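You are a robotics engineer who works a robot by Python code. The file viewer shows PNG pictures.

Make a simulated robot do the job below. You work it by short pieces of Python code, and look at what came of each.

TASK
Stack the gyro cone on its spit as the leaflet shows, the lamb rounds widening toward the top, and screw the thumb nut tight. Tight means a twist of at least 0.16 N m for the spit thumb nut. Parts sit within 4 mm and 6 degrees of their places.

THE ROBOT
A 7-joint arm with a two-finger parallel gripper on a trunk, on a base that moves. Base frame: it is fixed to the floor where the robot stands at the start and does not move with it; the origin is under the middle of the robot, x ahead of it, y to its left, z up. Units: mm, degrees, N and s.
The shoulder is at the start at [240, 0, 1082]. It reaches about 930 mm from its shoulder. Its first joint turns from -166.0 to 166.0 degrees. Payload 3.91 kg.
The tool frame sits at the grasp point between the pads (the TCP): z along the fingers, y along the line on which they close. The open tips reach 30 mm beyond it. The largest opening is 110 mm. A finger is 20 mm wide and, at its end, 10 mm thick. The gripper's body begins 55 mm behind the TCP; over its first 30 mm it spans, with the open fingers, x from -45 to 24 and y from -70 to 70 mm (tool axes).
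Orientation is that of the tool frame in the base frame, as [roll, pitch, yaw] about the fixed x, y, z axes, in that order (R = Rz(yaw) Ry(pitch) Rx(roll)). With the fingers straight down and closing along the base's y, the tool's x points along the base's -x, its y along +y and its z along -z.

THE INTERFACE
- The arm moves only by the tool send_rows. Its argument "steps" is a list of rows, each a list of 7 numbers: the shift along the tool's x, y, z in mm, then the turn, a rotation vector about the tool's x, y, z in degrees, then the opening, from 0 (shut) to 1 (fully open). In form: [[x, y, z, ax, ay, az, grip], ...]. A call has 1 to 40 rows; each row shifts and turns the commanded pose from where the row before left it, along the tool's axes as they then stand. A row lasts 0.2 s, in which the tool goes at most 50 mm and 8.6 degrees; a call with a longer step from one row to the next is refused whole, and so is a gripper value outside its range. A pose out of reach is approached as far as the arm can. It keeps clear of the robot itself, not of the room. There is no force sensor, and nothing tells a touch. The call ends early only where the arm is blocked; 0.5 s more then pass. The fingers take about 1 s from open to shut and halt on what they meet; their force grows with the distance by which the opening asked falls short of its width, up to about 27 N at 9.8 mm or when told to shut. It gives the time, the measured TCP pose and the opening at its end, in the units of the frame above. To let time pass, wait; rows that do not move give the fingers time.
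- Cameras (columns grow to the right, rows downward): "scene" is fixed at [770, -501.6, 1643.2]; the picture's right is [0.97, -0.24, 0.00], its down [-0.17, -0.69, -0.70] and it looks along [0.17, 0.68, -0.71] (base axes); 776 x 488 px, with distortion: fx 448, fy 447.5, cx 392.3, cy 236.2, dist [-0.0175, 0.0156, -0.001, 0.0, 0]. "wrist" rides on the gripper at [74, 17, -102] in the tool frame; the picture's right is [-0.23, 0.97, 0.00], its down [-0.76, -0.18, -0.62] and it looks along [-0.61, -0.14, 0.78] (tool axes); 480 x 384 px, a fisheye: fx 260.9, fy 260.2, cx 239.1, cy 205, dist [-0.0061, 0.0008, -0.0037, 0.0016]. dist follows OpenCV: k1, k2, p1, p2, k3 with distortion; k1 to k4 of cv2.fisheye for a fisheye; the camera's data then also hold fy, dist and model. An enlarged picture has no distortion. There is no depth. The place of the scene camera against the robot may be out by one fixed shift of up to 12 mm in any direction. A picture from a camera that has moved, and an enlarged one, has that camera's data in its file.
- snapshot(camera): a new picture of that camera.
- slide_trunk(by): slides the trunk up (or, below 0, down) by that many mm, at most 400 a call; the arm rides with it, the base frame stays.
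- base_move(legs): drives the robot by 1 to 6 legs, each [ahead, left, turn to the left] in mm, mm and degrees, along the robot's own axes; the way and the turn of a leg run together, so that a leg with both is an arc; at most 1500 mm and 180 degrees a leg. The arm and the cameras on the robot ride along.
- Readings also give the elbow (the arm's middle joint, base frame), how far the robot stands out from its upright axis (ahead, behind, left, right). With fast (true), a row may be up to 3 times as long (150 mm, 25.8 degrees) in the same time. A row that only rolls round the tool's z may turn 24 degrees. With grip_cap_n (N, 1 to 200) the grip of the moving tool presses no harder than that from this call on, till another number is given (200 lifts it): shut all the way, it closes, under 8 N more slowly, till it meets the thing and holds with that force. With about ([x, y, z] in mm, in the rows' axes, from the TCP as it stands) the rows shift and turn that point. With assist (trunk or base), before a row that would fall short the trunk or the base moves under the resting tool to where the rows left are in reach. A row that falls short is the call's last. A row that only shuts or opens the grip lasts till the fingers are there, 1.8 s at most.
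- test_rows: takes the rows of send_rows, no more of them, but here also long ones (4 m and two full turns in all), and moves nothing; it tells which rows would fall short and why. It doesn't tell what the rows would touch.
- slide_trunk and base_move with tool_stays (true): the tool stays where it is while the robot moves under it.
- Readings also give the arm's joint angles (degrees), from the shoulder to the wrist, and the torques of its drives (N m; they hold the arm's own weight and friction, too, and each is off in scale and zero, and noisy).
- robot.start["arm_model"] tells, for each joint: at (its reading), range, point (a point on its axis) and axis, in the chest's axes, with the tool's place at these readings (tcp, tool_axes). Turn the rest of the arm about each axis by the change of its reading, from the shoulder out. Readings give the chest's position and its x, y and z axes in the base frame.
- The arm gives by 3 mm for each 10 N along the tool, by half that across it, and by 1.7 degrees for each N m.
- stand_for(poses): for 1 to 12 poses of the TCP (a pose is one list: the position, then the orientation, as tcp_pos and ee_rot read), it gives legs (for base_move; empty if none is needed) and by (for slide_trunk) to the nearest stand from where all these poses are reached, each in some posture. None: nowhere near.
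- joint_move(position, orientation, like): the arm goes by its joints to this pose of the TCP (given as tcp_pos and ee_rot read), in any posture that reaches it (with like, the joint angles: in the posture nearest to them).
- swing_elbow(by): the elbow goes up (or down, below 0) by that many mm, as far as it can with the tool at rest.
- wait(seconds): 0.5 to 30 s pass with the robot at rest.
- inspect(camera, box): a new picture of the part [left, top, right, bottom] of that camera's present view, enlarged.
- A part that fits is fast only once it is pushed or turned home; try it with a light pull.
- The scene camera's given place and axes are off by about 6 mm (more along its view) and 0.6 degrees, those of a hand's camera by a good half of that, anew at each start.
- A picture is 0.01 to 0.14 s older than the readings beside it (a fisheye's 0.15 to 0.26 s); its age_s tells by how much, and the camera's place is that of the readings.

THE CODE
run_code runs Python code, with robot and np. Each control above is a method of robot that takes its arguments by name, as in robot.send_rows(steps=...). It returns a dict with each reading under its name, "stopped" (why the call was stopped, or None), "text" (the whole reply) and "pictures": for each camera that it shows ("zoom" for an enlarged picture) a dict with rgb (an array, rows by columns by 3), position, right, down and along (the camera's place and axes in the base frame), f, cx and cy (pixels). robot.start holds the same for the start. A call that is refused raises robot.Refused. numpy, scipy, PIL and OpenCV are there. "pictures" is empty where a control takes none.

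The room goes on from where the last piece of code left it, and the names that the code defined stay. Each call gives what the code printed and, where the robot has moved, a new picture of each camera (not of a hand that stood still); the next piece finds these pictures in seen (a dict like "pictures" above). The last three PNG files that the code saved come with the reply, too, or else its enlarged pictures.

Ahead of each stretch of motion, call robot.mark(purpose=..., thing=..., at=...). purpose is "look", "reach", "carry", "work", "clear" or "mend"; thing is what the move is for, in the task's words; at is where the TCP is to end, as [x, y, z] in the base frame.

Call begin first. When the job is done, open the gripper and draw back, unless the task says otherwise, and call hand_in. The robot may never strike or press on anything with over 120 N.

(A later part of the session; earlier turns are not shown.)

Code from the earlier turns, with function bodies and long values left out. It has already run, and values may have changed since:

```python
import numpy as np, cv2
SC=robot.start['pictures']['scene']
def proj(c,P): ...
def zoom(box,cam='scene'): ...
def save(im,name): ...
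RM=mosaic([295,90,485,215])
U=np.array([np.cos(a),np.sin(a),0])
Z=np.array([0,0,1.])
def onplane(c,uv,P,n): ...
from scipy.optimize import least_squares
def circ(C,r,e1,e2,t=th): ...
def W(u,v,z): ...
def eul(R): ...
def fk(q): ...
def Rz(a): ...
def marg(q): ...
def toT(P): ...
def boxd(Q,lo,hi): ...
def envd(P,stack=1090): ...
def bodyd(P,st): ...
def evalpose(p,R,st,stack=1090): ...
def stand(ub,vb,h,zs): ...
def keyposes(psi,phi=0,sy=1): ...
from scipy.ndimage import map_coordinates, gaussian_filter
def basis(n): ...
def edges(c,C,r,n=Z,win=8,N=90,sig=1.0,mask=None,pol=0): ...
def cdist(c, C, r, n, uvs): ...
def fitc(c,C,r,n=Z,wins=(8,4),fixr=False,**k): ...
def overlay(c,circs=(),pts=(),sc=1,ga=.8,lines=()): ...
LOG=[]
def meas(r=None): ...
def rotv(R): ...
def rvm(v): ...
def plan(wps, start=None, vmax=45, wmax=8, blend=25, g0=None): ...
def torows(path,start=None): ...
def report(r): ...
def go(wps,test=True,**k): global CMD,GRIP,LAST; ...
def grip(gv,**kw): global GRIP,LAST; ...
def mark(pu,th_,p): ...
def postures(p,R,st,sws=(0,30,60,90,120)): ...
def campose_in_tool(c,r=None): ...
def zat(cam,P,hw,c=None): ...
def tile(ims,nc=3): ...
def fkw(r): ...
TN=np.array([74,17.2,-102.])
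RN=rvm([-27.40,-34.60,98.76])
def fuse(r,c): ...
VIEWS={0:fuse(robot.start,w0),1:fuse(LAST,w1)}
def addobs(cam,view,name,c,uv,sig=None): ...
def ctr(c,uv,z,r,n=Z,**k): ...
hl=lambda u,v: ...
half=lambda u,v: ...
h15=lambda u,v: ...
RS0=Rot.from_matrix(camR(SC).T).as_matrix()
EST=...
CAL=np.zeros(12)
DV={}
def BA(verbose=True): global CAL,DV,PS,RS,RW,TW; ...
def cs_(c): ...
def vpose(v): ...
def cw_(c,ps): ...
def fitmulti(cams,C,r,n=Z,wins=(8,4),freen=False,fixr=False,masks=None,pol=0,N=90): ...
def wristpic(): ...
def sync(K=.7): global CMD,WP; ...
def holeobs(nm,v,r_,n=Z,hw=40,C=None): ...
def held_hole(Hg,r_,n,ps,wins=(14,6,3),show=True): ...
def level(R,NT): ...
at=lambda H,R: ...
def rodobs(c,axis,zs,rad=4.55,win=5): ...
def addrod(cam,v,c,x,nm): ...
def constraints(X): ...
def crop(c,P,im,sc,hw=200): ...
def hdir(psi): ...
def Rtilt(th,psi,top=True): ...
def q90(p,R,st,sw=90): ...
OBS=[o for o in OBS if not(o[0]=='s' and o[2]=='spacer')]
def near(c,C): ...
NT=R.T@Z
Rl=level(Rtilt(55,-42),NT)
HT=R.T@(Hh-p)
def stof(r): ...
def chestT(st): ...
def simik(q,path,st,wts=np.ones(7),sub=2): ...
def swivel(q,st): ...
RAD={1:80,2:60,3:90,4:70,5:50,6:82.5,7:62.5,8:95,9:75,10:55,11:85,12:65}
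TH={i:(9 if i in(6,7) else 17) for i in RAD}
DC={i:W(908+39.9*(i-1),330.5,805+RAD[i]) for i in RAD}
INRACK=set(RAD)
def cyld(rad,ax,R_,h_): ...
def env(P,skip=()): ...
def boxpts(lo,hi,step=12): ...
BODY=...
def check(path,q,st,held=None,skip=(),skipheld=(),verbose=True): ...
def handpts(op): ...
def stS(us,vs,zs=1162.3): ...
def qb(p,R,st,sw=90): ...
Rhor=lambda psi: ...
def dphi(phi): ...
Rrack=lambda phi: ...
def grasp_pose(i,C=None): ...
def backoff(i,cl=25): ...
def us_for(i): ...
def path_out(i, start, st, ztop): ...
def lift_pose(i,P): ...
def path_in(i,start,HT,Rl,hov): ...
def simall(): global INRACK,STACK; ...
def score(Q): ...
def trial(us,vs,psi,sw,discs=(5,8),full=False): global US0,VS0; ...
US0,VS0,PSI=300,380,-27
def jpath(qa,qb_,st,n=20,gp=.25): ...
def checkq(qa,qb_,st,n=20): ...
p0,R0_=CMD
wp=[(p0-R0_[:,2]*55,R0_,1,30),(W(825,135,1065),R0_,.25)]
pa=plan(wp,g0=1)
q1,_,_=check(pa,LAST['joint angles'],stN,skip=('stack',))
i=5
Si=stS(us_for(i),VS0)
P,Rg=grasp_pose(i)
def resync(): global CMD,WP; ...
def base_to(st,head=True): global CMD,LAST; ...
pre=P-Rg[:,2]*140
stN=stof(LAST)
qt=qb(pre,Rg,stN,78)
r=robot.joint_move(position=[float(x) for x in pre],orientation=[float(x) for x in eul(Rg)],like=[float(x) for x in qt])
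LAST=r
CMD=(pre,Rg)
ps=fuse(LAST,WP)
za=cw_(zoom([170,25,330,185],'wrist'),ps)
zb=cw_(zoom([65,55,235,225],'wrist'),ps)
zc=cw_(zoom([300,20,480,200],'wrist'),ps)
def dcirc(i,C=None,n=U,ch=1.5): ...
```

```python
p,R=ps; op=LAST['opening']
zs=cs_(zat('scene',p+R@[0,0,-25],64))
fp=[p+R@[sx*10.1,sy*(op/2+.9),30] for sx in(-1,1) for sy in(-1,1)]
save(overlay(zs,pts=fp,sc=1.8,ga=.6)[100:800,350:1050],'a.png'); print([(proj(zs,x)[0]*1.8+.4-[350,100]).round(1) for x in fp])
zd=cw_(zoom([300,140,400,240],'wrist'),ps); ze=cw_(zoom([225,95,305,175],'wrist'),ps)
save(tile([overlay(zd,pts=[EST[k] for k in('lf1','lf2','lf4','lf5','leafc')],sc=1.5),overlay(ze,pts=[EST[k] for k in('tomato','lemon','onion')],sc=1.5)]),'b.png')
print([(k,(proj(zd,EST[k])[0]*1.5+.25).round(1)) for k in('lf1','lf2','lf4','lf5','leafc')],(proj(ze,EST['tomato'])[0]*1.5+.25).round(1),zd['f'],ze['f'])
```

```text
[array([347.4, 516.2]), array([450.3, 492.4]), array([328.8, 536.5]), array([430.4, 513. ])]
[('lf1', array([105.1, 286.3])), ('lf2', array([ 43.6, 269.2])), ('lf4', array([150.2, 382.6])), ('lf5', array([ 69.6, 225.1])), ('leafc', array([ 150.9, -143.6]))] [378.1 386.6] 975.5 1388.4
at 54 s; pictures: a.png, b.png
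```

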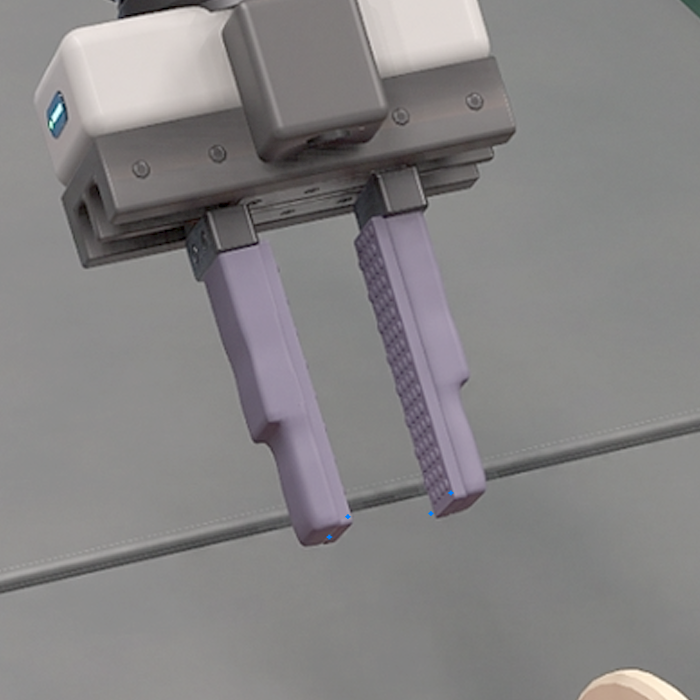

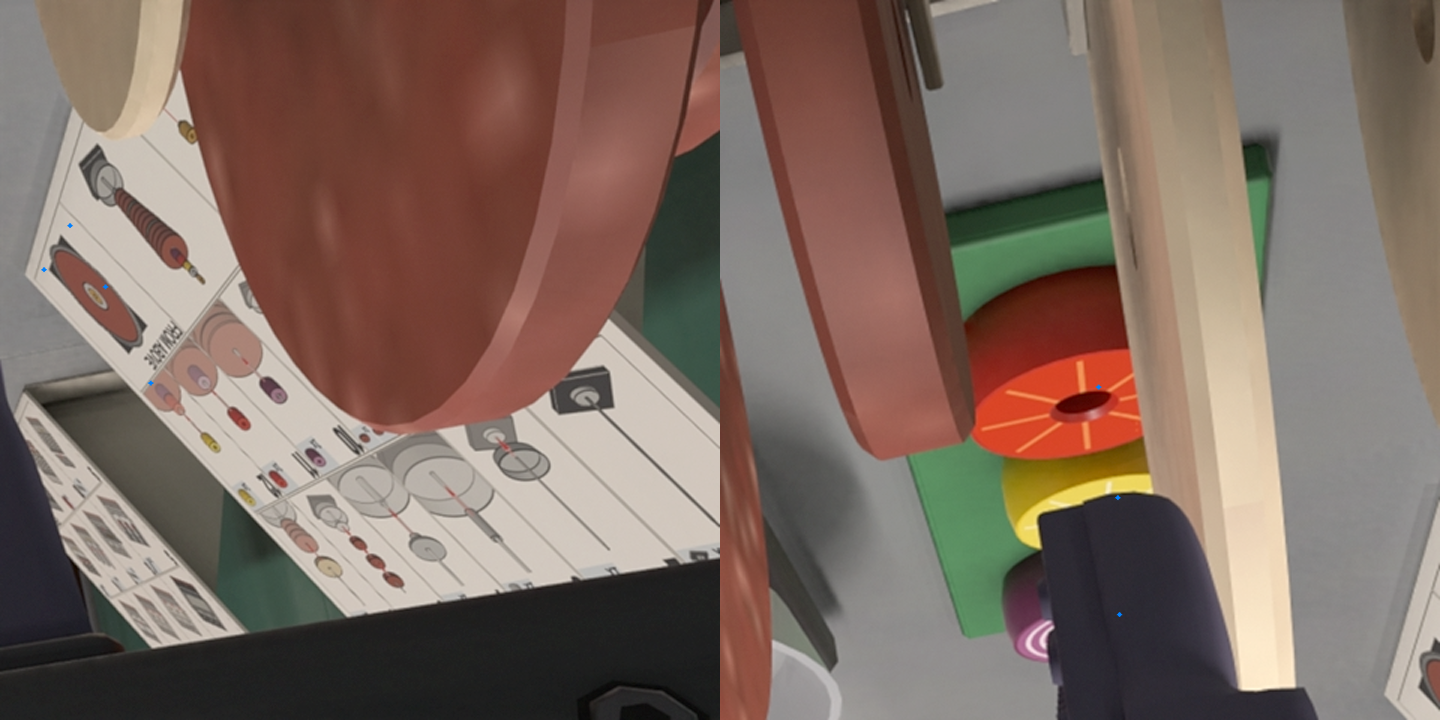

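```python
VQ={}
for v,(pv,Rv) in VIEWS.items():
    rr=min([robot.start,LAST]+[l[1] for l in LOG],key=lambda r:np.linalg.norm(np.array(r['tcp_pos'])-pv)); VQ[v]=np.array(rr['joint angles'])
VQ[3]=np.array([-23.1,88.5,97.4,61.6,105.3,69.4,35.8])
def jac(q):
    pc,Rc,P,A=fk(q); return np.r_[np.cross(A,pc-P).T*np.pi/180,A.T]
VJ={v:jac(q) for v,q in VQ.items()}
h18=lambda u,v:((u+350+.5)/1.8-.5,(v+100+.5)/1.8-.5)
for nm,b_,k in (('@t1',(141.5,169),'@s1'),('@t2',(217.5,153.5),'@s2'),('@t3',(401,117),'@s3'),('@t4',(475,101),'@s4')):
    EST[nm]=EST[k]*[-1,1,1]; addobs('s',12,nm,zs,h18(*b_))
addobs('w',12,'tomato',ze,h15(1084-720,406),sig=.001); addobs('w',12,'lf1',zd,h15(95.5,296)); addobs('w',12,'lf2',zd,h15(34.5,278)); addobs('w',12,'lf4',zd,h15(141,391),sig=.002)
h22=lambda u,v:((u+.5)/2.2-.5,(v+.5)/2.2-.5)
EST['h8']=W(1179,331,900); addobs('w',12,'h8',za,h22(1028,646),sig=.0015); addobs('s',None,'h8',RM,(680,302))
_c1=constraints
def constraints(X):
    o=_c1(X)
    for k in '1234': o+=list((X['@t'+k]-X['@s'+k]*[-1,1,1])/.15)
    return o
DQ=np.zeros(7)
def BA(verbose=False,sq=.15):
    global CAL,DV,TW,RW,PS,RS,DQ,DVr
    names=sorted({o[2] for o in OBS}); vs=sorted(VIEWS); nv=len(vs); ni={n:i for i,n in enumerate(names)}; vi={v:i for i,v in enumerate(vs)}
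    x0=np.r_[CAL,DQ,np.zeros(6*nv),np.concatenate([np.array(EST[n],float) for n in names])]
    J=np.array([VJ[v] for v in vs]); P0=np.array([VIEWS[v][0] for v in vs]); R0s=np.array([VIEWS[v][1] for v in vs])
    oi=np.array([ni[o[2]] for o in OBS]); ov=np.array([vi.get(o[1],0) for o in OBS]); isS=np.array([o[0]=='s' for o in OBS]); isT=np.array([o[2][0]=='@' for o in OBS]); D=np.array([o[3] for o in OBS]); SG=np.array([o[4] for o in OBS])
    def un(x):
        dv=x[19:19+6*nv].reshape(-1,6)+J@x[12:19]
        return SC['position']+x[:3],rvm(x[3:6])@RS0,TN+x[6:9],rvm(x[9:12])@RN,dv,x[19+6*nv:].reshape(-1,3)
    def fn(x):
        PS,RS,TW,RW,dv,X=un(x); pv=(P0+dv[:,:3])[ov]; Rv=(rvm(dv[:,3:])@R0s)[ov]; P=X[oi]
        Pw=np.where(isT[:,None],pv+np.einsum('nij,nj->ni',Rv,P),P); Pt=np.einsum('nji,nj->ni',Rv,Pw-pv)
        e=np.where(isS[:,None],(Pw-PS)@RS,(Pt-TW)@RW); e/=np.linalg.norm(e,axis=1,keepdims=True)
        return np.r_[((e-D)/SG[:,None]).ravel(),x[:3]/9,x[3:6]/.5,x[6:9]/3,x[9:12]/.3,x[12:19]/sq,(x[19:19+6*nv].reshape(-1,6)/[.6,.6,.6,.06,.06,.06]).ravel(),constraints(dict(zip(names,X)))]
    s=least_squares(fn,x0,x_scale='jac',method='lm')
    PS,RS,TW,RW,dv,X=un(s.x); CAL=s.x[:12]; DQ=s.x[12:19]; DV=dict(zip(vs,dv)); DVr=dict(zip(vs,s.x[19:19+6*nv].reshape(-1,6))); EST.update(dict(zip(names,X)))
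    e=np.linalg.norm(s.fun[:3*len(OBS)].reshape(-1,3),axis=1)
    print('cal',CAL,'dq',DQ,'cost',round(s.cost,1),'big',[(o[0],o[1],o[2],round(float(x),1)) for o,x in zip(OBS,e) if x>2])
for sq in (.001,.15,.4):
    BA(sq=sq); print('   view12',DV[12],DVr[12],'tip',toT(EST['tip']),'h8',toT(EST['h8']))
```

```text
cal [-0.4  -1.62 -7.91 -0.11 -0.31 -0.1   3.   -0.71 -3.18 -0.3   0.28  0.06] dq [-0.  0.  0. -0.  0.  0. -0.] cost 32.7 big []
   view12 [ 0.68  0.25 -1.24  0.07 -0.01  0.11] [ 0.68  0.25 -1.24  0.07 -0.01  0.11] tip [ 906.94   57.95 1158.99] h8 [1178.79  332.46  900.01]
cal [ 0.49 -0.72 -8.14 -0.08 -0.34 -0.02  3.19 -0.68 -2.91 -0.31  0.34  0.1 ] dq [-0.09  0.04  0.01 -0.08  0.06  0.04  0.04] cost 28.4 big []
   view12 [ 0.22  1.87 -0.72  0.11 -0.07  0.25] [ 0.25  0.22 -0.7   0.02 -0.03  0.08] tip [ 907.41   59.5  1158.91] h8 [1179.08  334.6   900.1 ]
cal [ 0.94 -0.06 -8.1  -0.09 -0.34  0.03  3.32 -0.73 -2.91 -0.32  0.34  0.07] dq [-0.16  0.04  0.02 -0.1   0.07  0.02  0.11] cost 27.7 big []
   view12 [-0.18  2.68 -0.83  0.12 -0.09  0.27] [ 0.14  0.25 -0.65  0.02 -0.03  0.08] tip [ 907.5    60.32 1158.8 ] h8 [1179.02  335.68  899.93]
at 54 s; pictures: none, as the robot has not moved
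```

```python
DQ=np.zeros(7); BA(sq=.001); TIP=EST['tip'].copy(); FOOT=EST['spitfoot'].copy()
za,zb,zc=[cw_(z,12) for z in (za,zb,zc)]; cr=cs_(RM)
CH=2.0
def silh(c,C,n,r,t,N=240):
    e1,e2=basis(n); th_=np.linspace(0,2*np.pi,N,endpoint=False)
    P3=np.concatenate([circ(C+n*s*(t/2-ch),r-(CH-ch),e1,e2,th_) for s in(-1,1) for ch in(0,CH)])
    q=proj(c,P3); hh=cv2.convexHull(q.astype(np.float32),returnPoints=False)[:,0]; return q[hh],P3[hh]
def pdist(poly,E):
    a=poly; b=np.roll(poly,-1,0); ab=b-a; L=np.linalg.norm(ab,axis=1)+1e-9; nr=np.c_[ab[:,1],-ab[:,0]]/L[:,None]
    nr*=np.sign(((a-poly.mean(0))*nr).sum(1))[:,None]; ok=L>.05
    return ((E[:,None]-a[None,ok])*nr[None,ok]).sum(2).max(1)
def sil_edges(c,poly,win,step=6,bad=None):
    L=np.r_[0,np.cumsum(np.linalg.norm(np.diff(np.r_[poly,poly[:1]],axis=0),axis=1))]; s=np.arange(0,L[-1],step); pp=np.r_[poly,poly[:1]]
    f=lambda s:np.c_[np.interp(s%L[-1],L,pp[:,0]),np.interp(s%L[-1],L,pp[:,1])]
    q=f(s); tg=f(s+2)-f(s-2); tg/=np.linalg.norm(tg,axis=1,keepdims=True); nr=np.c_[tg[:,1],-tg[:,0]]; nr*=np.sign(((q-poly.mean(0))*nr).sum(1))[:,None]
    w_=np.arange(-win,win+.01,.25); X=q[:,None]+nr[:,None]*w_[None,:,None]
    im=gaussian_filter(c['rgb'].astype(float),(.9,.9,0))+6; ch=np.stack([np.log(im[...,0]/im[...,2])*60,np.log(im[...,0]/im[...,1])*60,np.log(im.sum(2))*25],-1)
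    pr=np.stack([map_coordinates(ch[...,k],[X[...,1],X[...,0]],order=1,mode='nearest') for k in range(3)],-1)
    gm=np.linalg.norm(np.gradient(pr,axis=1),axis=2)*4; i=gm.argmax(1); H_,W_=im.shape[:2]
    ok=(i>0)&(i<len(w_)-1)&(gm.max(1)>2)&(q.min(1)>3)&(q[:,0]<W_-4)&(q[:,1]<H_-4)
    E=X[np.arange(len(q)),i][ok]
    return E if bad is None or len(E)==0 else E[~bad(c,E)]
def occl_by(cyls,dist):
    def bad(c,E):
        b=np.zeros(len(E),bool)
        for C,n,r,t in cyls:
            if abs((C-c['position'])@n)<dist(c): b|=pdist(silh(c,C,n,r,t,60)[0],E)<3
        return b
    return bad
def occl_hand(ps,op,m=4):
    def bad(c,E):
        p,R=ps; b=np.zeros(len(E),bool)
        for lo,hi in (([-10.5,op/2,0],[10.5,op/2+11,30]),([-10.5,-op/2-11,0],[10.5,-op/2,30]),([-12,op/2,-55],[12,op/2+15,2]),([-12,-op/2-15,-55],[12,-op/2,2]),([-24,-56,-75],[24,56,-55])):
            P=p+boxpts(lo,hi,1000)@R.T
            if (((P-c['position'])@c['along'])<2).any(): continue
            q=proj(c,P); b|=pdist(cv2.convexHull(q.astype(np.float32))[:,0].astype(float),E)<m
        return b
    return bad
def fitdisc(cams,bads,C,n,r,t,wins=(10,5,3),prior=(3,3,3,2,2,2,1)):
    C0,n0,r0,t0=np.array(C,float),np.array(n,float),r,t; e1,e2=basis(n0); x=np.zeros(7)
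    def un(x): nn=n0+np.radians(e1*x[3]+e2*x[4]); return C0+x[:3],nn/np.linalg.norm(nn),r0+x[5],t0+x[6]
    for win in wins:
        Es=[sil_edges(c,silh(c,*un(x))[0],win,bad=b) for c,b in zip(cams,bads)]
        def fn(x):
            o=[pdist(silh(c,*un(x),120)[0],E) for c,E in zip(cams,Es) if len(E)]; o=np.concatenate(o)
            return np.r_[np.sign(o)*np.sqrt(np.log1p(o**2/.6)*.6),x/np.array(prior)]
        s=least_squares(fn,x,diff_step=None,max_nfev=25,jac=lambda x:np.stack([(fn(x+np.eye(7)[k]*.05)-f0)/.05 for f0 in [fn(x)] for k in range(7)],1)); x=s.x
    return un(x),Es,float(np.median(np.abs(s.fun[:-7])))
def drawsil(c,discs,Es=None,sc=1,ga=.7):
    im=overlay(c,sc=sc,ga=ga)
    for d_ in discs: cv2.polylines(im,[np.round(((silh(c,*d_)[0]+.5)*sc-.5)*16).astype(np.int32)],True,(0,255,0),1,cv2.LINE_AA,4)
    return im
DN={i:U.copy() for i in RAD}
def rackbad(i,ps=None,op=None):
    oc=occl_by([(DC[j],DN[j],RAD[j],TH[j]) for j in INRACK if j!=i],lambda c:abs((DC[i]-c['position'])@U))
    def oc2(c,E):
        b=np.zeros(len(E),bool); si=(DC[i]-c['position'])@U
        for j in INRACK:
            sj=(DC[j]-c['position'])@U
            if j!=i and sj*si>0 and abs(sj)<abs(si): b|=pdist(silh(c,DC[j],DN[j],RAD[j],TH[j],60)[0],E)<4
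        if abs(si)>60: b|=onplane(c,E,DC[i],U)[:,2]<850
        return b|(occl_hand(ps,op)(c,E) if ps is not None else False)
    return oc2
FIT={}
for i in (1,3,4,5,6,7,8,11):
    zz=zb if i<4 else za if i<8 else zc
    (C,n,r_,t_),Es,e=fitdisc([cr,zz],[rackbad(i),rackbad(i,vpose(12),27.2)],DC[i],U,RAD[i]+1,TH[i]); FIT[i]=(C,n,r_,t_)
    print(i,toT(C).round(1),np.degrees(toT(n)[1:]).round(1),round(r_,1),round(t_,1),'bottom',round(C[2]-r_,1),[len(E) for E in Es],round(e,2))
save(tile([drawsil(za,[FIT[i] for i in (4,5,6,7)],sc=1.5),drawsil(cr,FIT.values())[:720,:900]]),'a.png')
```

```text
cal [-0.4  -1.62 -7.91 -0.11 -0.31 -0.1   3.   -0.71 -3.18 -0.3   0.28  0.06] dq [-0.  0.  0. -0.  0.  0. -0.] cost 32.7 big []
1 [907.3 331.6 885.7] [0.1 0.3] 83.8 16.2 bottom 801.8 [87, 77] 0.27
3 [987.4 332.5 894.7] [-0.1  0.3] 93.9 17.1 bottom 800.8 [93, 62] 0.3
4 [1026.   330.1  875.4] [-0.1 -0.4] 74.8 16.2 bottom 800.6 [56, 92] 0.27
5 [1066.6  331.9  856. ] [-0.1 -0.3] 53.7 15.8 bottom 802.3 [42, 92] 0.27
6 [1104.1  331.8  888.1] [0.  1.6] 86.6 8.5 bottom 801.5 [93, 102] 0.27
7 [1145.7  333.2  869. ] [ 1.2 -0.3] 65.8 9.2 bottom 803.2 [50, 67] 0.49
8 [1186.9  332.3  900.1] [0.3 0.1] 98.6 15.8 bottom 801.4 [108, 44] 0.29
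11 [1305.9  331.5  890.7] [-0.4  0.1] 89.2 16.2 bottom 801.5 [94, 52] 0.28
at 54 s; pictures: a.png
```

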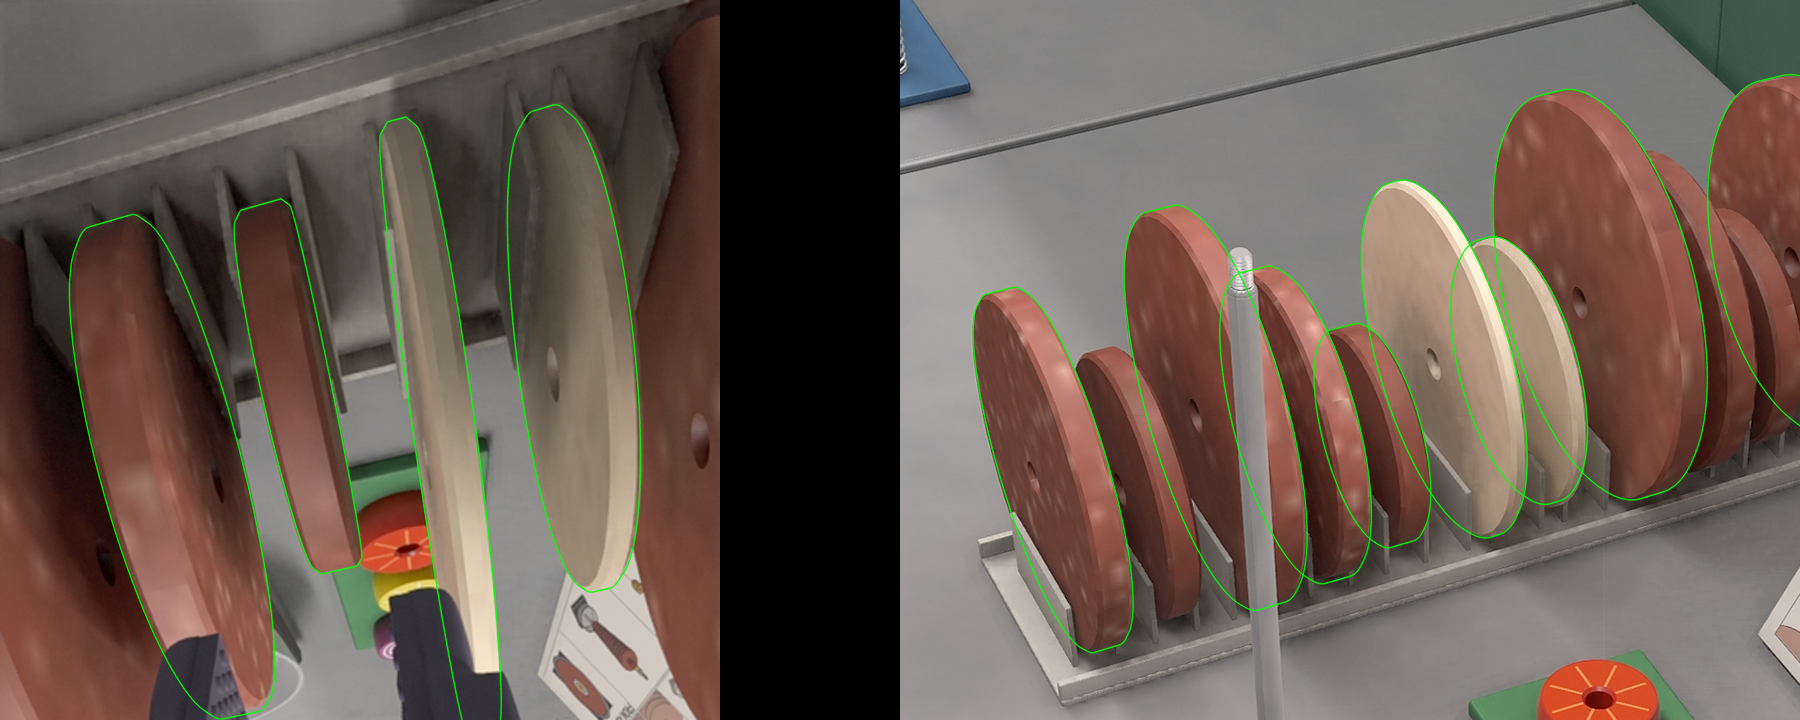

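```python
RAD={i:r+3.6 for i,r in {1:80,2:60,3:90,4:70,5:50,6:82.5,7:62.5,8:95,9:75,10:55,11:85,12:65}.items()}
TH={i:(8.5 if i in(6,7) else 16) for i in RAD}
DC={i:W(907.2+39.87*(i-1),331.8,802+RAD[i]) for i in RAD}
for i,(C,n,r_,t_) in FIT.items(): DC[i]=W(C@U,331.8,802+RAD[i]); 
DN[6]=FIT[6][1]
i=5; P,Rg=grasp_pose(i); p,R=vpose(12); CMD=(CMD[0]+.6*(p-CMD[0]),rvm(.6*rotv(R@CMD[1].T))@CMD[1])
wp=[(P-Rg[:,2]*95,Rg,23/110,30),(P-Rg[:,2]*28,Rg,23/110,30)]
check(plan(wp+[(P,Rg,23/110)]),LAST['joint angles'],stof(LAST),skip=('d5',))
mark('reach','lamb round 1 (smallest)',P); go(wp); sync(.3)
ps=fuse(LAST,WP); zz=cw_(zoom([180,60,300,200],'wrist'),ps)
(C,n,r_,t_),Es,e=fitdisc([cr,zz],[rackbad(i),rackbad(i,ps,LAST['opening'])],DC[i],U,RAD[i],TH[i],prior=(3,1,1,1,1,.5,.3))
print(toT(C-DC[i]),np.degrees(toT(n)[1:]).round(1),r_,t_,e,'in tool',ps[1].T@(C-ps[0]))
save(drawsil(zz,[(C,n,r_,t_)]),'a.png')
```

```text
n 6 marg [97. 45. 65. 70. 49. 27. 99.] |J6|min 77.0 step 3.0 sw 72 q [ -63.   71.   82.   77. -109.  -77.   70.] {'arm': (28, 'd6', 5), 'body': (7, 'd6', 5), 'fing': (6, 'd4', 4)}
t 55.8 stopped None | uvz [1065.4  392.9  924.1] err [-1.2  0.4  1.2] rot err [-0.13  0.13 -0.08] open 22.9
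   q [-64.1, 72.3, 80.3, 75.9, -109.9, -79.6, 70.9] elbow [ 714.  624. 1058.] tq [0.03, 12.36, -9.8, 2.66, -0.57, 0.12, -0.13]
   fused-cmd [-0.9  0.8  0.7] [-0.12  0.09 -0.03]
[0.35 0.57 0.12] [-0.1 -0.2] 53.70412238154054 15.832901059890625 0.2701542736373524 in tool [ 0.41  1.43 91.16]
at 56 s; pictures: scene, wrist, a.png
```

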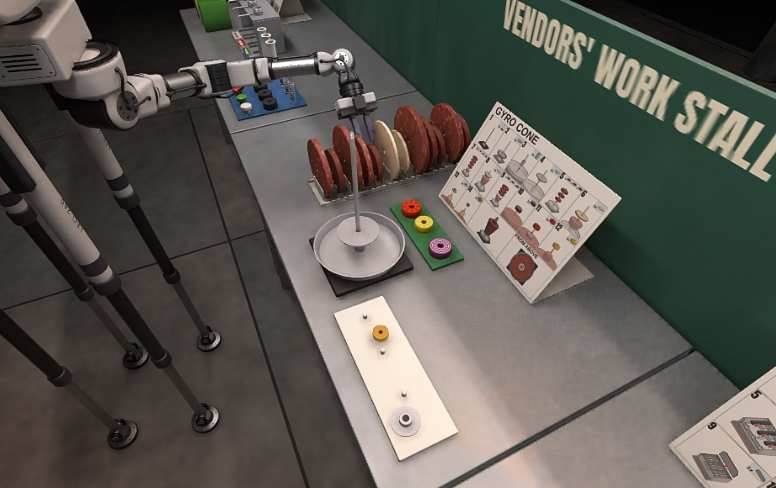

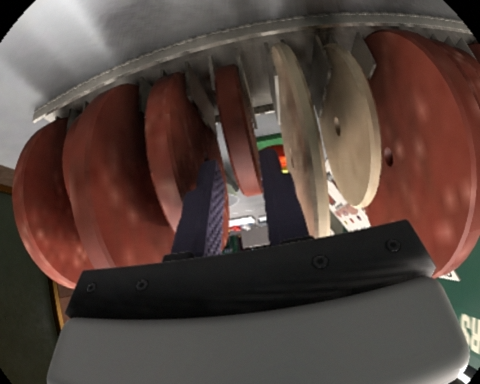

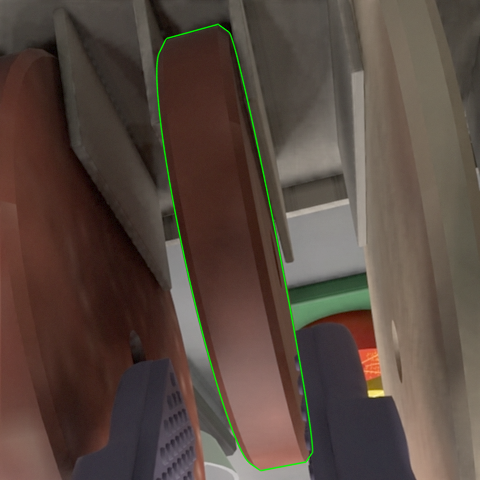

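```python
def lift_pose(i,P):
    top=max([DC[j][2]+RAD[j] for j in INRACK if j<i]+[850]); return P+Z*(top+22-802)
def take(i,C,ps,name):
    global HT,NT
    p,R=ps; P,Rg=grasp_pose(i,C); d=P-p; Pt=CMD[0]+d; lat=d-Rg[:,2]*(d@Rg[:,2]); L=d@Rg[:,2]; op=(TH[i]+7.5)/110
    mark('reach',name,Pt)
    wp=[(CMD[0]+lat+Rg[:,2]*min(L*.25,25),Rg,op,14 if L<50 else 25)]
    if L>70: wp+=[(Pt-Rg[:,2]*32,Rg,op,30)]
    go(wp+[(Pt,Rg,op,16)]); grip(0); sync(.3)
    p,R=fuse(LAST,WP); HT=R.T@(C-p); print('   HT',HT); HT[1]=0; NT=np.array([0,1.,0]); INRACK.discard(i)
    Pl=lift_pose(i,CMD[0]); mark('carry',name,Pl)
    wp=[(CMD[0]+Z*40,CMD[1],0,25),(Pl,CMD[1],0)]
    _,m,b=check(plan(wp),LAST['joint angles'],stof(LAST),(HT,NT,RAD[i],TH[i]),skipheld=('rack','table'))
    go(wp); sync(.3)
take(5,C,ps,'lamb round 1 (smallest)')
```

```text
t 56.9 stopped None | uvz [1066.   372.8  902.2] err [-1.5 -0.9  0.5] rot err [-0.11  0.05 -0.02] open 22.9
   q [-62.8, 71.0, 82.2, 75.9, -109.0, -76.8, 70.8] elbow [ 720.  620. 1052.] tq [0.34, 12.37, -9.38, 2.93, -0.6, 0.2, -0.1]
t 57.7 stopped None | uvz [1066.1  372.8  902.1] err [-1.4 -0.9  0.4] rot err [-0.11  0.05 -0.02] open 15.6
   q [-62.8, 71.0, 82.2, 75.9, -108.9, -76.8, 70.8] elbow [ 720.  620. 1052.] tq [0.24, 12.39, -9.62, 2.63, -0.66, 0.11, -0.1]
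   fused-cmd [-0.9 -0.8  0.5] [-0.05  0.01  0.05]
   HT [ 1.    0.25 61.72]
   n 7 marg [101.  37.  65.  68.  44.  28. 102.] |J6|min 77.0 step 4.0 sw 73 q [ -61.   87.   71.   77. -120.  -87.   59.] {'arm': (32, 'd6', 0), 'body': (13, 'd6', 0), 'fing': (10, 'd6', 2), 'held': (25, 'd6', 4)}
t 59.5 stopped None | uvz [1065.7  373.1 1109.7] err [-1.6 -0.4 -1.4] rot err [ 0.    0.07 -0.03] open 15.6
   q [-60.7, 86.8, 70.3, 76.5, -119.1, -87.6, 58.9] elbow [ 741.  625. 1156.] tq [-0.5, 12.41, -11.06, 1.47, -0.85, 0.35, -0.11]
   fused-cmd [-0.5 -0.6 -0.4] [0.02 0.04 0.04]
at 60 s; pictures: scene, wrist
```

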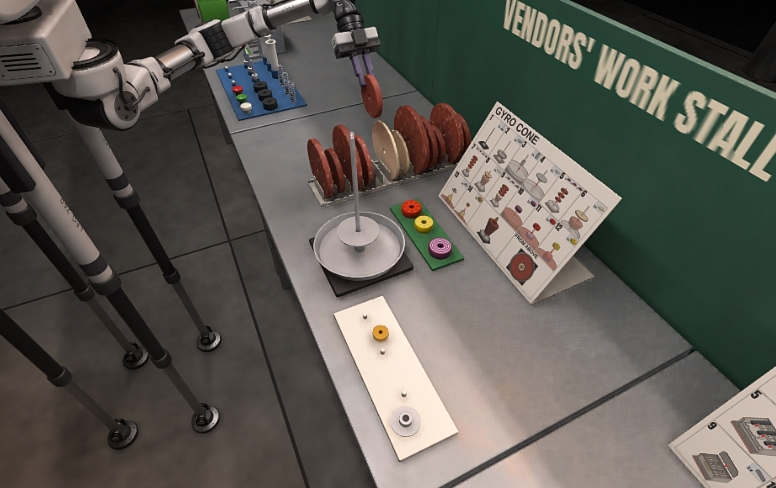

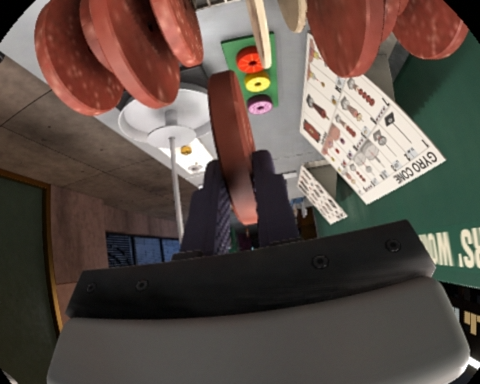

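```python
S0=stS(US0,VS0); ZTOP=893.2; STACK=[(50,872,893.2),(110,829,853)]
def bring(i,name):
    global Rl
    Rl=Rhor(PSI); hov=TIP+Z*(TH[i]/2+10)
    mark('carry',name,np.array([*TIP[:2],ZTOP+12+TH[i]/2])-Rl@HT)
    x,y,_=LAST['robot x, y, heading']
    if np.hypot(x-S0[0],y-S0[1])>25: base_to(S0)
    wp=path_in(i,CMD,HT,Rl,hov)
    _,m,b=check(plan(wp),LAST['joint angles'],stof(LAST),(HT,NT,RAD[i],TH[i]),skipheld=('rack',))
    assert m.min()>3 and min(v[0] for v in b.values())>7
    go(wp); sync(.3); return aim(i)
def aim(i,show=True):
    global HT,NT
    ps=fuse(LAST,WP); p,R=ps; op=LAST['opening']; Cg=p+R@HT
    zs=cs_(zat('scene',Cg,max(64,RAD[i]*.68))); zw=cw_(zat('wrist',Cg,80,cw_(WP,ps)),ps)
    # hole in the top face, from the scene camera
    zh=cs_(zat('scene',Cg,64)); n=R@NT
    Ch,rh,E,e=fitc(zh,Cg+n*TH[i]/2,7.7,n,wins=(14,6,3))
    oh=occl_hand(ps,op)
    (C,n2,r_,t_),Es,e2=fitdisc([zs,zw],[oh,oh],Ch-n*TH[i]/2,n,RAD[i],TH[i],wins=(7,3),prior=(3,3,1,1.5,1.5,1,.5))
    H=onplane(zh,proj(zh,Ch),C+n2*t_/2,n2)[0]-n2*t_/2
    ro=rodobs(zw,TIP,[1135,1120,1105]); lat=np.median([x[1] for x in ro]) if ro else np.nan
    print('   hole r %.1f e %.2f'%(rh,e),'hole-tip',toT(Ch-n*TH[i]/2-TIP),'via outline',toT(H-TIP),'outline',toT(C-TIP),'tilt',np.degrees(toT(n2)[:2]).round(1),'r,t',round(r_,1),round(t_,1),'rod lat',round(lat,2))
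    HT=R.T@(H-p); NT=R.T@n2
    if show: save(tile([drawsil(zs,[(C,n2,r_,t_)]) if zs['f']!=zh['f'] else drawsil(dict(zs,rgb=overlay(zs,[(Ch,rh,n),(TIP,2.9,Z)],ga=1)),[(C,n2,r_,t_)]),drawsil(dict(zw,rgb=overlay(zw,[(TIP,2.9,Z)],pts=[x[3] for x in ro],ga=1)),[(C,n2,r_,t_)])]),'a.png')
    return H
H=bring(5,'lamb round 1 (smallest)')
```

```text
base [-19.6, 432.5, -0.1] aim [-22.9 432.8]
t 61.4 stopped None | uvz [ 886.6  373.4 1111.3] err [-1.1  1.7  0.3] rot err [ 0.01 -0.02  0.22] open 15.6
   q [-60.7, 86.8, 70.3, 76.6, -119.1, -87.6, 58.9] elbow [ 563.  630. 1153.] tq [0.28, 13.27, -9.82, 1.15, -0.71, 0.45, -0.11]
   n 16 marg [ 96.  33.  65.  20.  46.  29. 114.] |J6|min 51.0 step 15.0 sw 77 q [-42.  79.  82. 121.  -2. -63.  14.] {'arm': (126, 'spit', 15), 'body': (112, 'spit', 15), 'fing': (27, 'spit', 15), 'held': (12, 'spit', 14)}
t 64.8 stopped None | uvz [ 851.    86.1 1176. ] err [-0.5  1.  -1. ] rot err [-0.46  0.23  0.15] open 15.5
   q [-42.4, 79.8, 82.2, 120.5, -1.5, -62.3, 13.0] elbow [ 625.  532. 1107.] tq [-0.27, 9.95, -10.69, 1.44, 1.26, 0.27, -0.02]
   fused-cmd [-0.4  0.4 -1. ] [-0.48  0.21  0.13]
   hole r 7.8 e 0.01 hole-tip [-1.87  0.68 16.95] via outline [-2.09  0.02 17.36] outline [-1.99  0.61 17.35] tilt [0.3 0.7] r,t 54.0 16.0 rod lat -1.29
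at 65 s; pictures: scene, wrist, a.png
```

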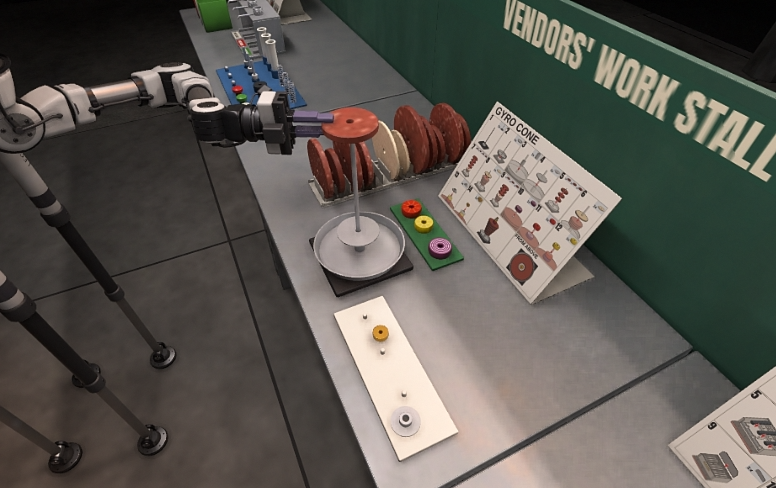

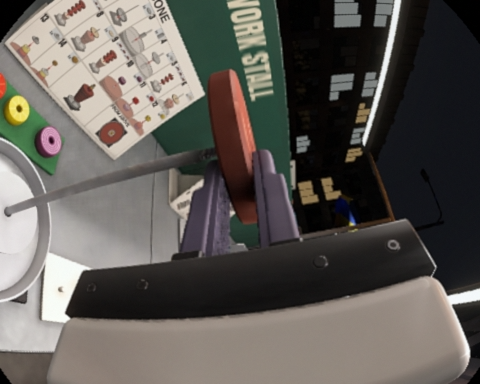

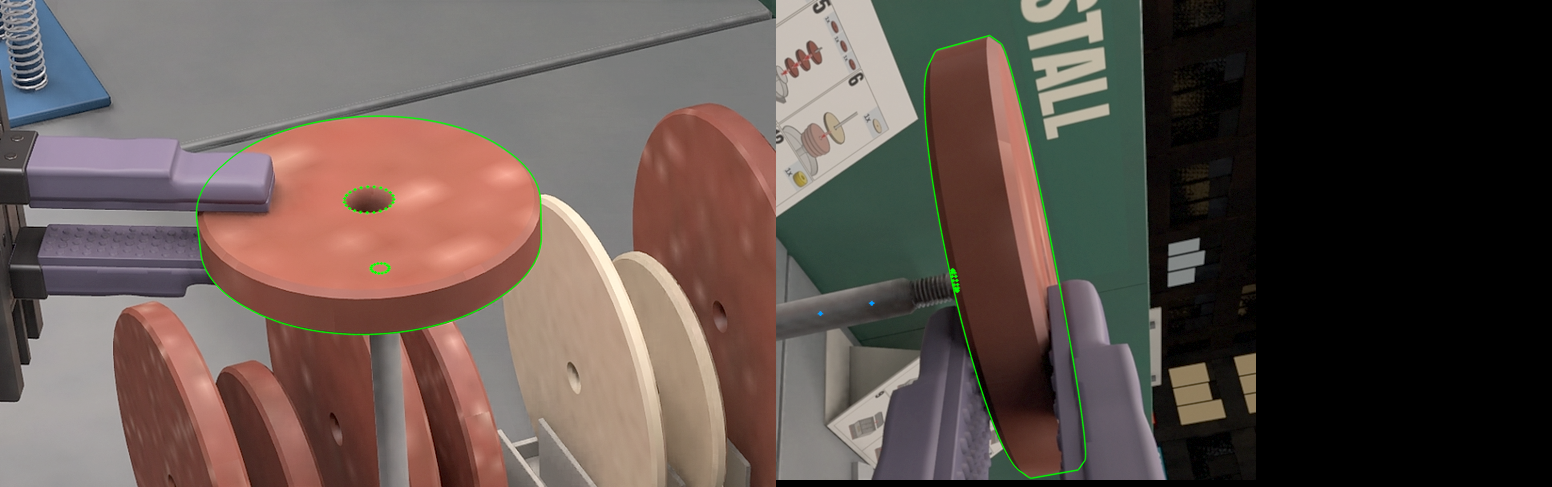

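```python
def addview():
    v=max(VIEWS)+1; VIEWS[v]=fuse(LAST,WP); VJ[v]=jac(np.array(LAST['joint angles'])); return v
v=addview(); p,R=vpose(v)
z1=zoom([130,120,220,210],'wrist'); z2=zoom([0,85,85,170],'wrist'); z3=zoom([70,90,150,170],'wrist'); z4=zoom([0,170,80,250],'wrist')
ro=rodobs(cw_(z1,v),TIP,[1135,1120,1105]); ro2=rodobs(cw_(z4,v),TIP,[930,950,970]); print([(x[0],round(x[1],2),round(x[2],1)) for x in ro+ro2])
zs=zat('scene',p+R@[0,0,-50],64)
save(tile([overlay(cw_(z2,v),pts=[EST['onion'],EST['lemon']]),overlay(cw_(z3,v),pts=[EST[k] for k in ('lf1','lf2','lf4','lf5')]),overlay(cs_(zs),pts=[p+R@EST['@t%d'%k] for k in(1,2,3,4)],ga=.6)[:480,150:630]]),'a.png')
print([proj(cw_(z2,v),EST[k])[0].round(1) for k in('onion','lemon')],[proj(cw_(z3,v),EST[k])[0].round(1)+[480,0] for k in('lf1','lf2','lf4','lf5')],[proj(cs_(zs),p+R@EST['@t%d'%k])[0].round(1)+[810,0] for k in(1,2,3,4)])
```

```text
[(1135, np.float64(-1.47), 9.9), (1120, np.float64(-1.4), 9.8), (1105, np.float64(-1.4), 9.8), (930, np.float64(-1.25), 9.7), (950, np.float64(-1.3), 9.7), (970, np.float64(-1.27), 9.9)]
[array([340.9, 320.9]), array([155.5, 188.9])] [array([763.1, 284.2]), array([785.9, 394. ]), array([904.3, 312. ]), array([671.1, 277. ])] [array([1150.4,  383.8]), array([1139.8,  328.5]), array([1112.6,  185.6]), array([1100.6,  123. ])]
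at 65 s; pictures: a.png
```

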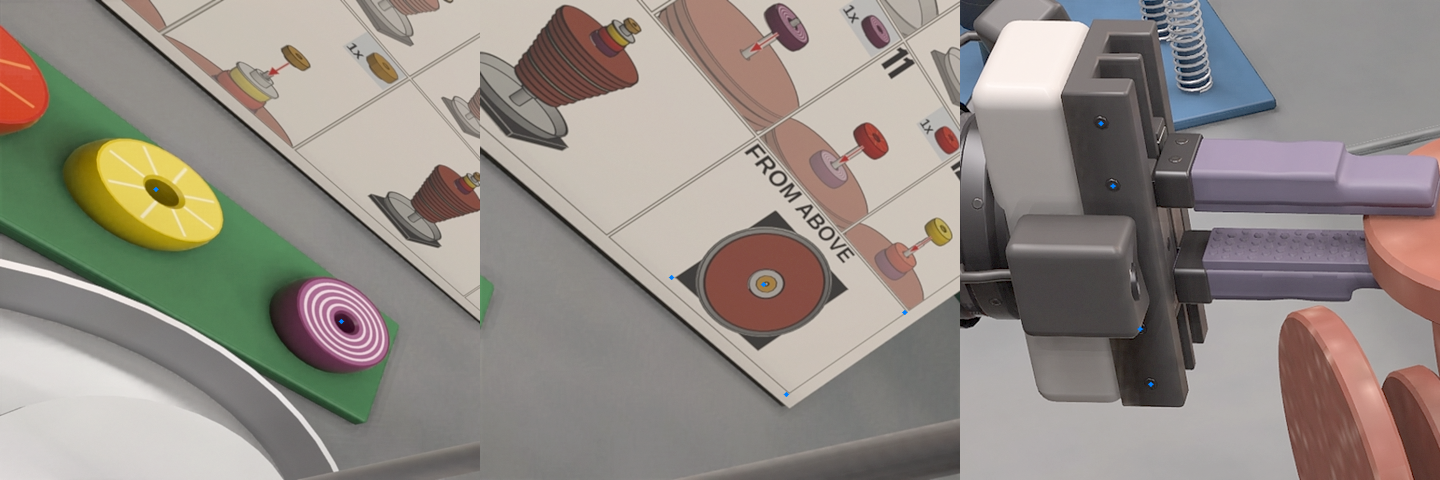

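```python
addobs('w',v,'onion',z2,(344.5,322),sig=.001); addobs('w',v,'lemon',z2,(162,190.5),sig=.001)
for nm,b_ in (('lf1',(766,284)),('lf2',(789,394)),('lf4',(907,312)),('lf5',(675,277.5))): addobs('w',v,nm,z3,(b_[0]-480,b_[1]))
for nm,b_ in (('@t1',(1152,383)),('@t3',(1113.5,184.5)),('@t4',(1101.5,122))): addobs('s',v,nm,zs,(b_[0]-810,b_[1]))
addrod('w',v,z1,ro[1],'rod13a'); addrod('w',v,z4,ro2[1],'rod13b')
BA(sq=.001); TIP=EST['tip'].copy(); FOOT=EST['spitfoot'].copy(); cr=cs_(RM); print(DV[v],toT(TIP))
_fuse=fuse
fuse=lambda r,c:vpose(v)
H=aim(5,show=False); fuse=_fuse
def thread(i,H,name,extra=np.zeros(3),depth=26):
    global Rl
    p,R=fuse(LAST,WP); d=TIP-H+extra; d[2]=0
    n=R@NT; ax=np.cross(n,Z); Rc=rvm(np.degrees(ax)*.8)   # level it about the hole
    R2=Rc@CMD[1]; Hc=CMD[0]+CMD[1]@HT+d; P1=Hc-R2@HT
    go([(P1-Z*5,R2,0,7),(P1-Z*(H[2]-TIP[2]+depth-TH[i]/2),R2,0,12)]); sync(.3)
    ps=fuse(LAST,WP); p,R=ps; Hh=p+R@HT
    zs=cs_(zat('scene',TIP,64)); zw=cw_(zat('wrist',TIP,45,cw_(WP,ps)),ps)
    cc=[(Hh+R@NT*TH[i]/2,7.8,Z),(TIP,2.9,Z)]; print('   hole-tip',toT(Hh-TIP))
    save(tile([crop(zs,TIP-Z*12,overlay(zs,cc,sc=2),2,170),crop(zw,TIP-Z*12,overlay(zw,cc),1,170)]),'a.png')
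    return Hh
Hh=thread(5,H,'lamb round 1')
```

```text
cal [-0.78 -2.01 -8.02 -0.09 -0.34 -0.1   3.29 -0.64 -3.28 -0.27  0.26  0.07] dq [-0.  0.  0. -0.  0.  0. -0.] cost 36.8 big []
[ 0.26  0.84 -0.26  0.01  0.05 -0.01] [ 906.72   57.58 1159.34]
   hole r 7.8 e 0.23 hole-tip [-1.81  0.99 16.7 ] via outline [-1.91  0.76 16.66] outline [-1.55  1.49 16.65] tilt [0.5 0.7] r,t 53.8 16.4 rod lat -0.02
t 66.1 stopped None | uvz [ 853.1   85.5 1141.8] err [-0.2  1.1 -0.2] rot err [-0.11 -0.03  0.11] open 15.5
   q [-42.8, 76.3, 85.7, 120.0, 4.1, -61.1, 12.4] elbow [ 620.  530. 1082.] tq [0.6, 9.85, -11.04, 2.02, 1.2, 0.32, -0.1]
   fused-cmd [-0.2  0.  -0.5] [-0.05 -0.02  0.12]
   hole-tip [ -0.31  -0.98 -17.38]
at 66 s; pictures: scene, wrist, a.png
```

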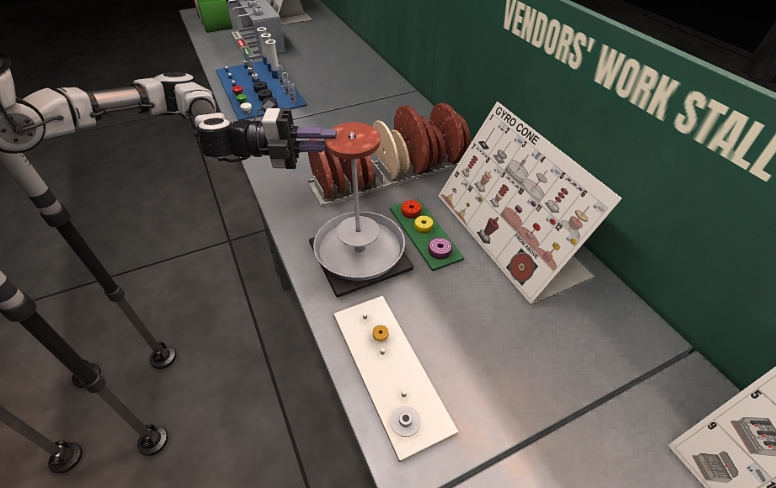

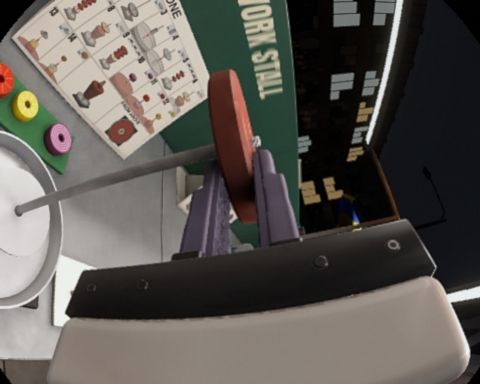

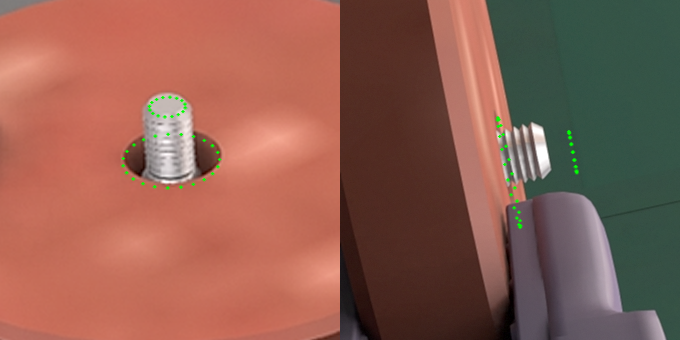

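```python
ps=fuse(LAST,WP); p,R=ps
r=robot.snapshot(camera='wrist'); print(r['text'],r.get('t'),r['pictures']['wrist']['position'],WP['position'],r['pictures']['wrist']['age_s'])
zs=cs_(zat('scene',TIP,64)); zw=cw_(zat('wrist',TIP,45,cw_(WP,ps)),ps)
cc=[(Hh+R@NT*8,7.8,Z),(TIP,2.9,Z)]
save(tile([crop(zs,TIP-Z*12,overlay(zs,cc,sc=2),2,170),crop(zw,TIP-Z*12,overlay(zw,cc),1,170)]),'a.png')
```

```text
taken None [ 740.   352.5 1159.7] [ 740.   352.5 1159.7] 0.209
at 66 s; pictures: a.png
```

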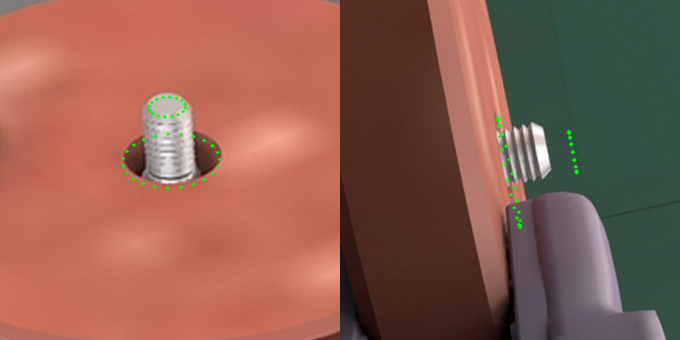

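```python
r=robot.wait(seconds=.5); LAST=r; report(r); WP=wristpic(); ps=fuse(LAST,WP); p,R=ps; Hh=p+R@HT; print(WP['position'],toT(Hh-TIP))
zs=cs_(zat('scene',TIP,64)); zw=cw_(zat('wrist',TIP,45,cw_(WP,ps)),ps)
cc=[(Hh+R@NT*8,7.8,Z),(TIP,2.9,Z)]
save(tile([crop(zs,TIP-Z*12,overlay(zs,cc,sc=2),2,170),crop(zw,TIP-Z*12,overlay(zw,cc),1,170)]),'a.png')
```

```text
t 66.6 stopped None | uvz [ 853.1   85.5 1142. ] err [-0.1  1.   0.2] rot err [-0.07  0.07  0.08] open 15.5
   q [-42.8, 76.4, 85.6, 120.0, 3.9, -61.1, 12.5] elbow [ 620.  530. 1082.] tq [1.31, 9.79, -10.83, 2.23, 1.22, 0.32, -0.09]
[ 739.9  352.5 1160. ] [ -0.34  -0.93 -17.06]
at 67 s; pictures: scene, wrist, a.png
```

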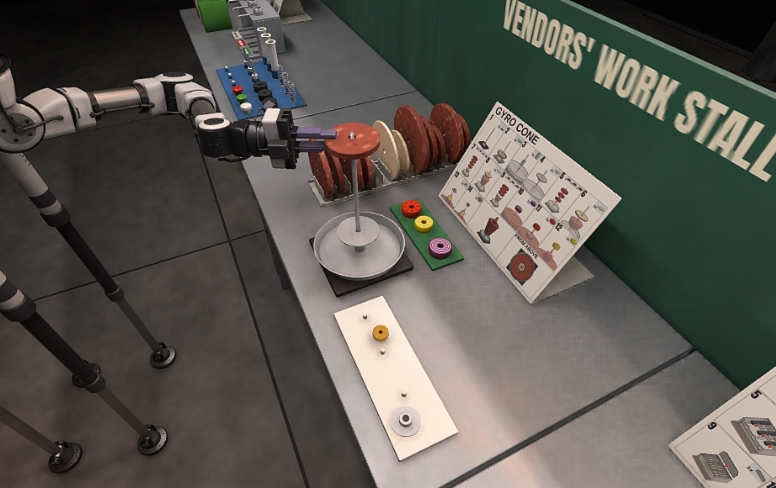

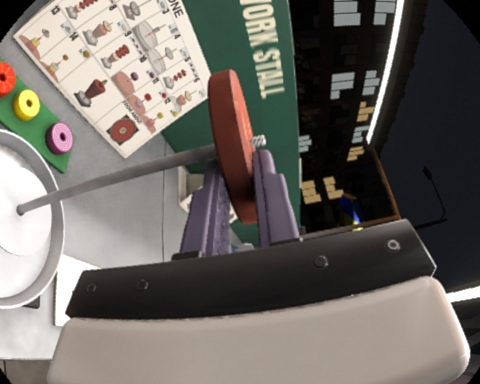

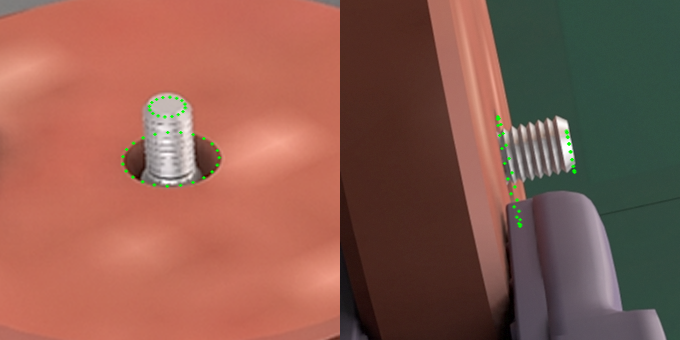

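```python
v=addview(); p,R=vpose(v)
z1=zoom([130,120,220,210],'wrist'); z2=zoom([0,75,90,165],'wrist'); z3=zoom([80,90,160,170],'wrist'); z4=zoom([0,170,80,250],'wrist')
ro=rodobs(cw_(z1,v),TIP,[1110,1095,1080]); ro2=rodobs(cw_(z4,v),TIP,[930,950,970]); print([(x[0],round(x[1],2),round(x[2],1)) for x in ro+ro2])
qc=proj(zw,TIP-Z*12)[0].astype(int); addobs('w',v,'tip',zw,qc-170+np.array([571.5-340,143]),sig=.0008)
zs=zat('scene',p+R@[0,0,-50],64)
save(tile([overlay(cw_(z2,v),pts=[]),overlay(cw_(z3,v),pts=[]),overlay(cs_(zs),pts=[],ga=.6)[:480,150:630]]),'a.png')
print([proj(cw_(z2,v),EST[k])[0].round(1) for k in('onion','lemon')],[proj(cw_(z3,v),EST[k])[0].round(1)+[480,0] for k in('lf1','lf2','lf4','lf5')],[proj(cs_(zs),p+R@EST['@t%d'%k])[0].round(1)+[810,0] for k in(1,2,3,4)])
```

```text
[(1110, np.float64(1.55), 9.5), (1095, np.float64(1.38), 9.9), (1080, np.float64(1.33), 9.9), (930, np.float64(1.38), 9.9), (950, np.float64(1.3), 9.8), (970, np.float64(1.25), 9.6)]
[array([383.4, 341.9]), array([220.8, 218.4])] [array([771.4, 275.9]), array([792., 393.]), array([914.7, 304.2]), array([677.8, 269.4])] [array([1151.3,  375.3]), array([1141.1,  324.1]), array([1115.3,  191.7]), array([1103.9,  133.9])]
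at 67 s; pictures: a.png
```

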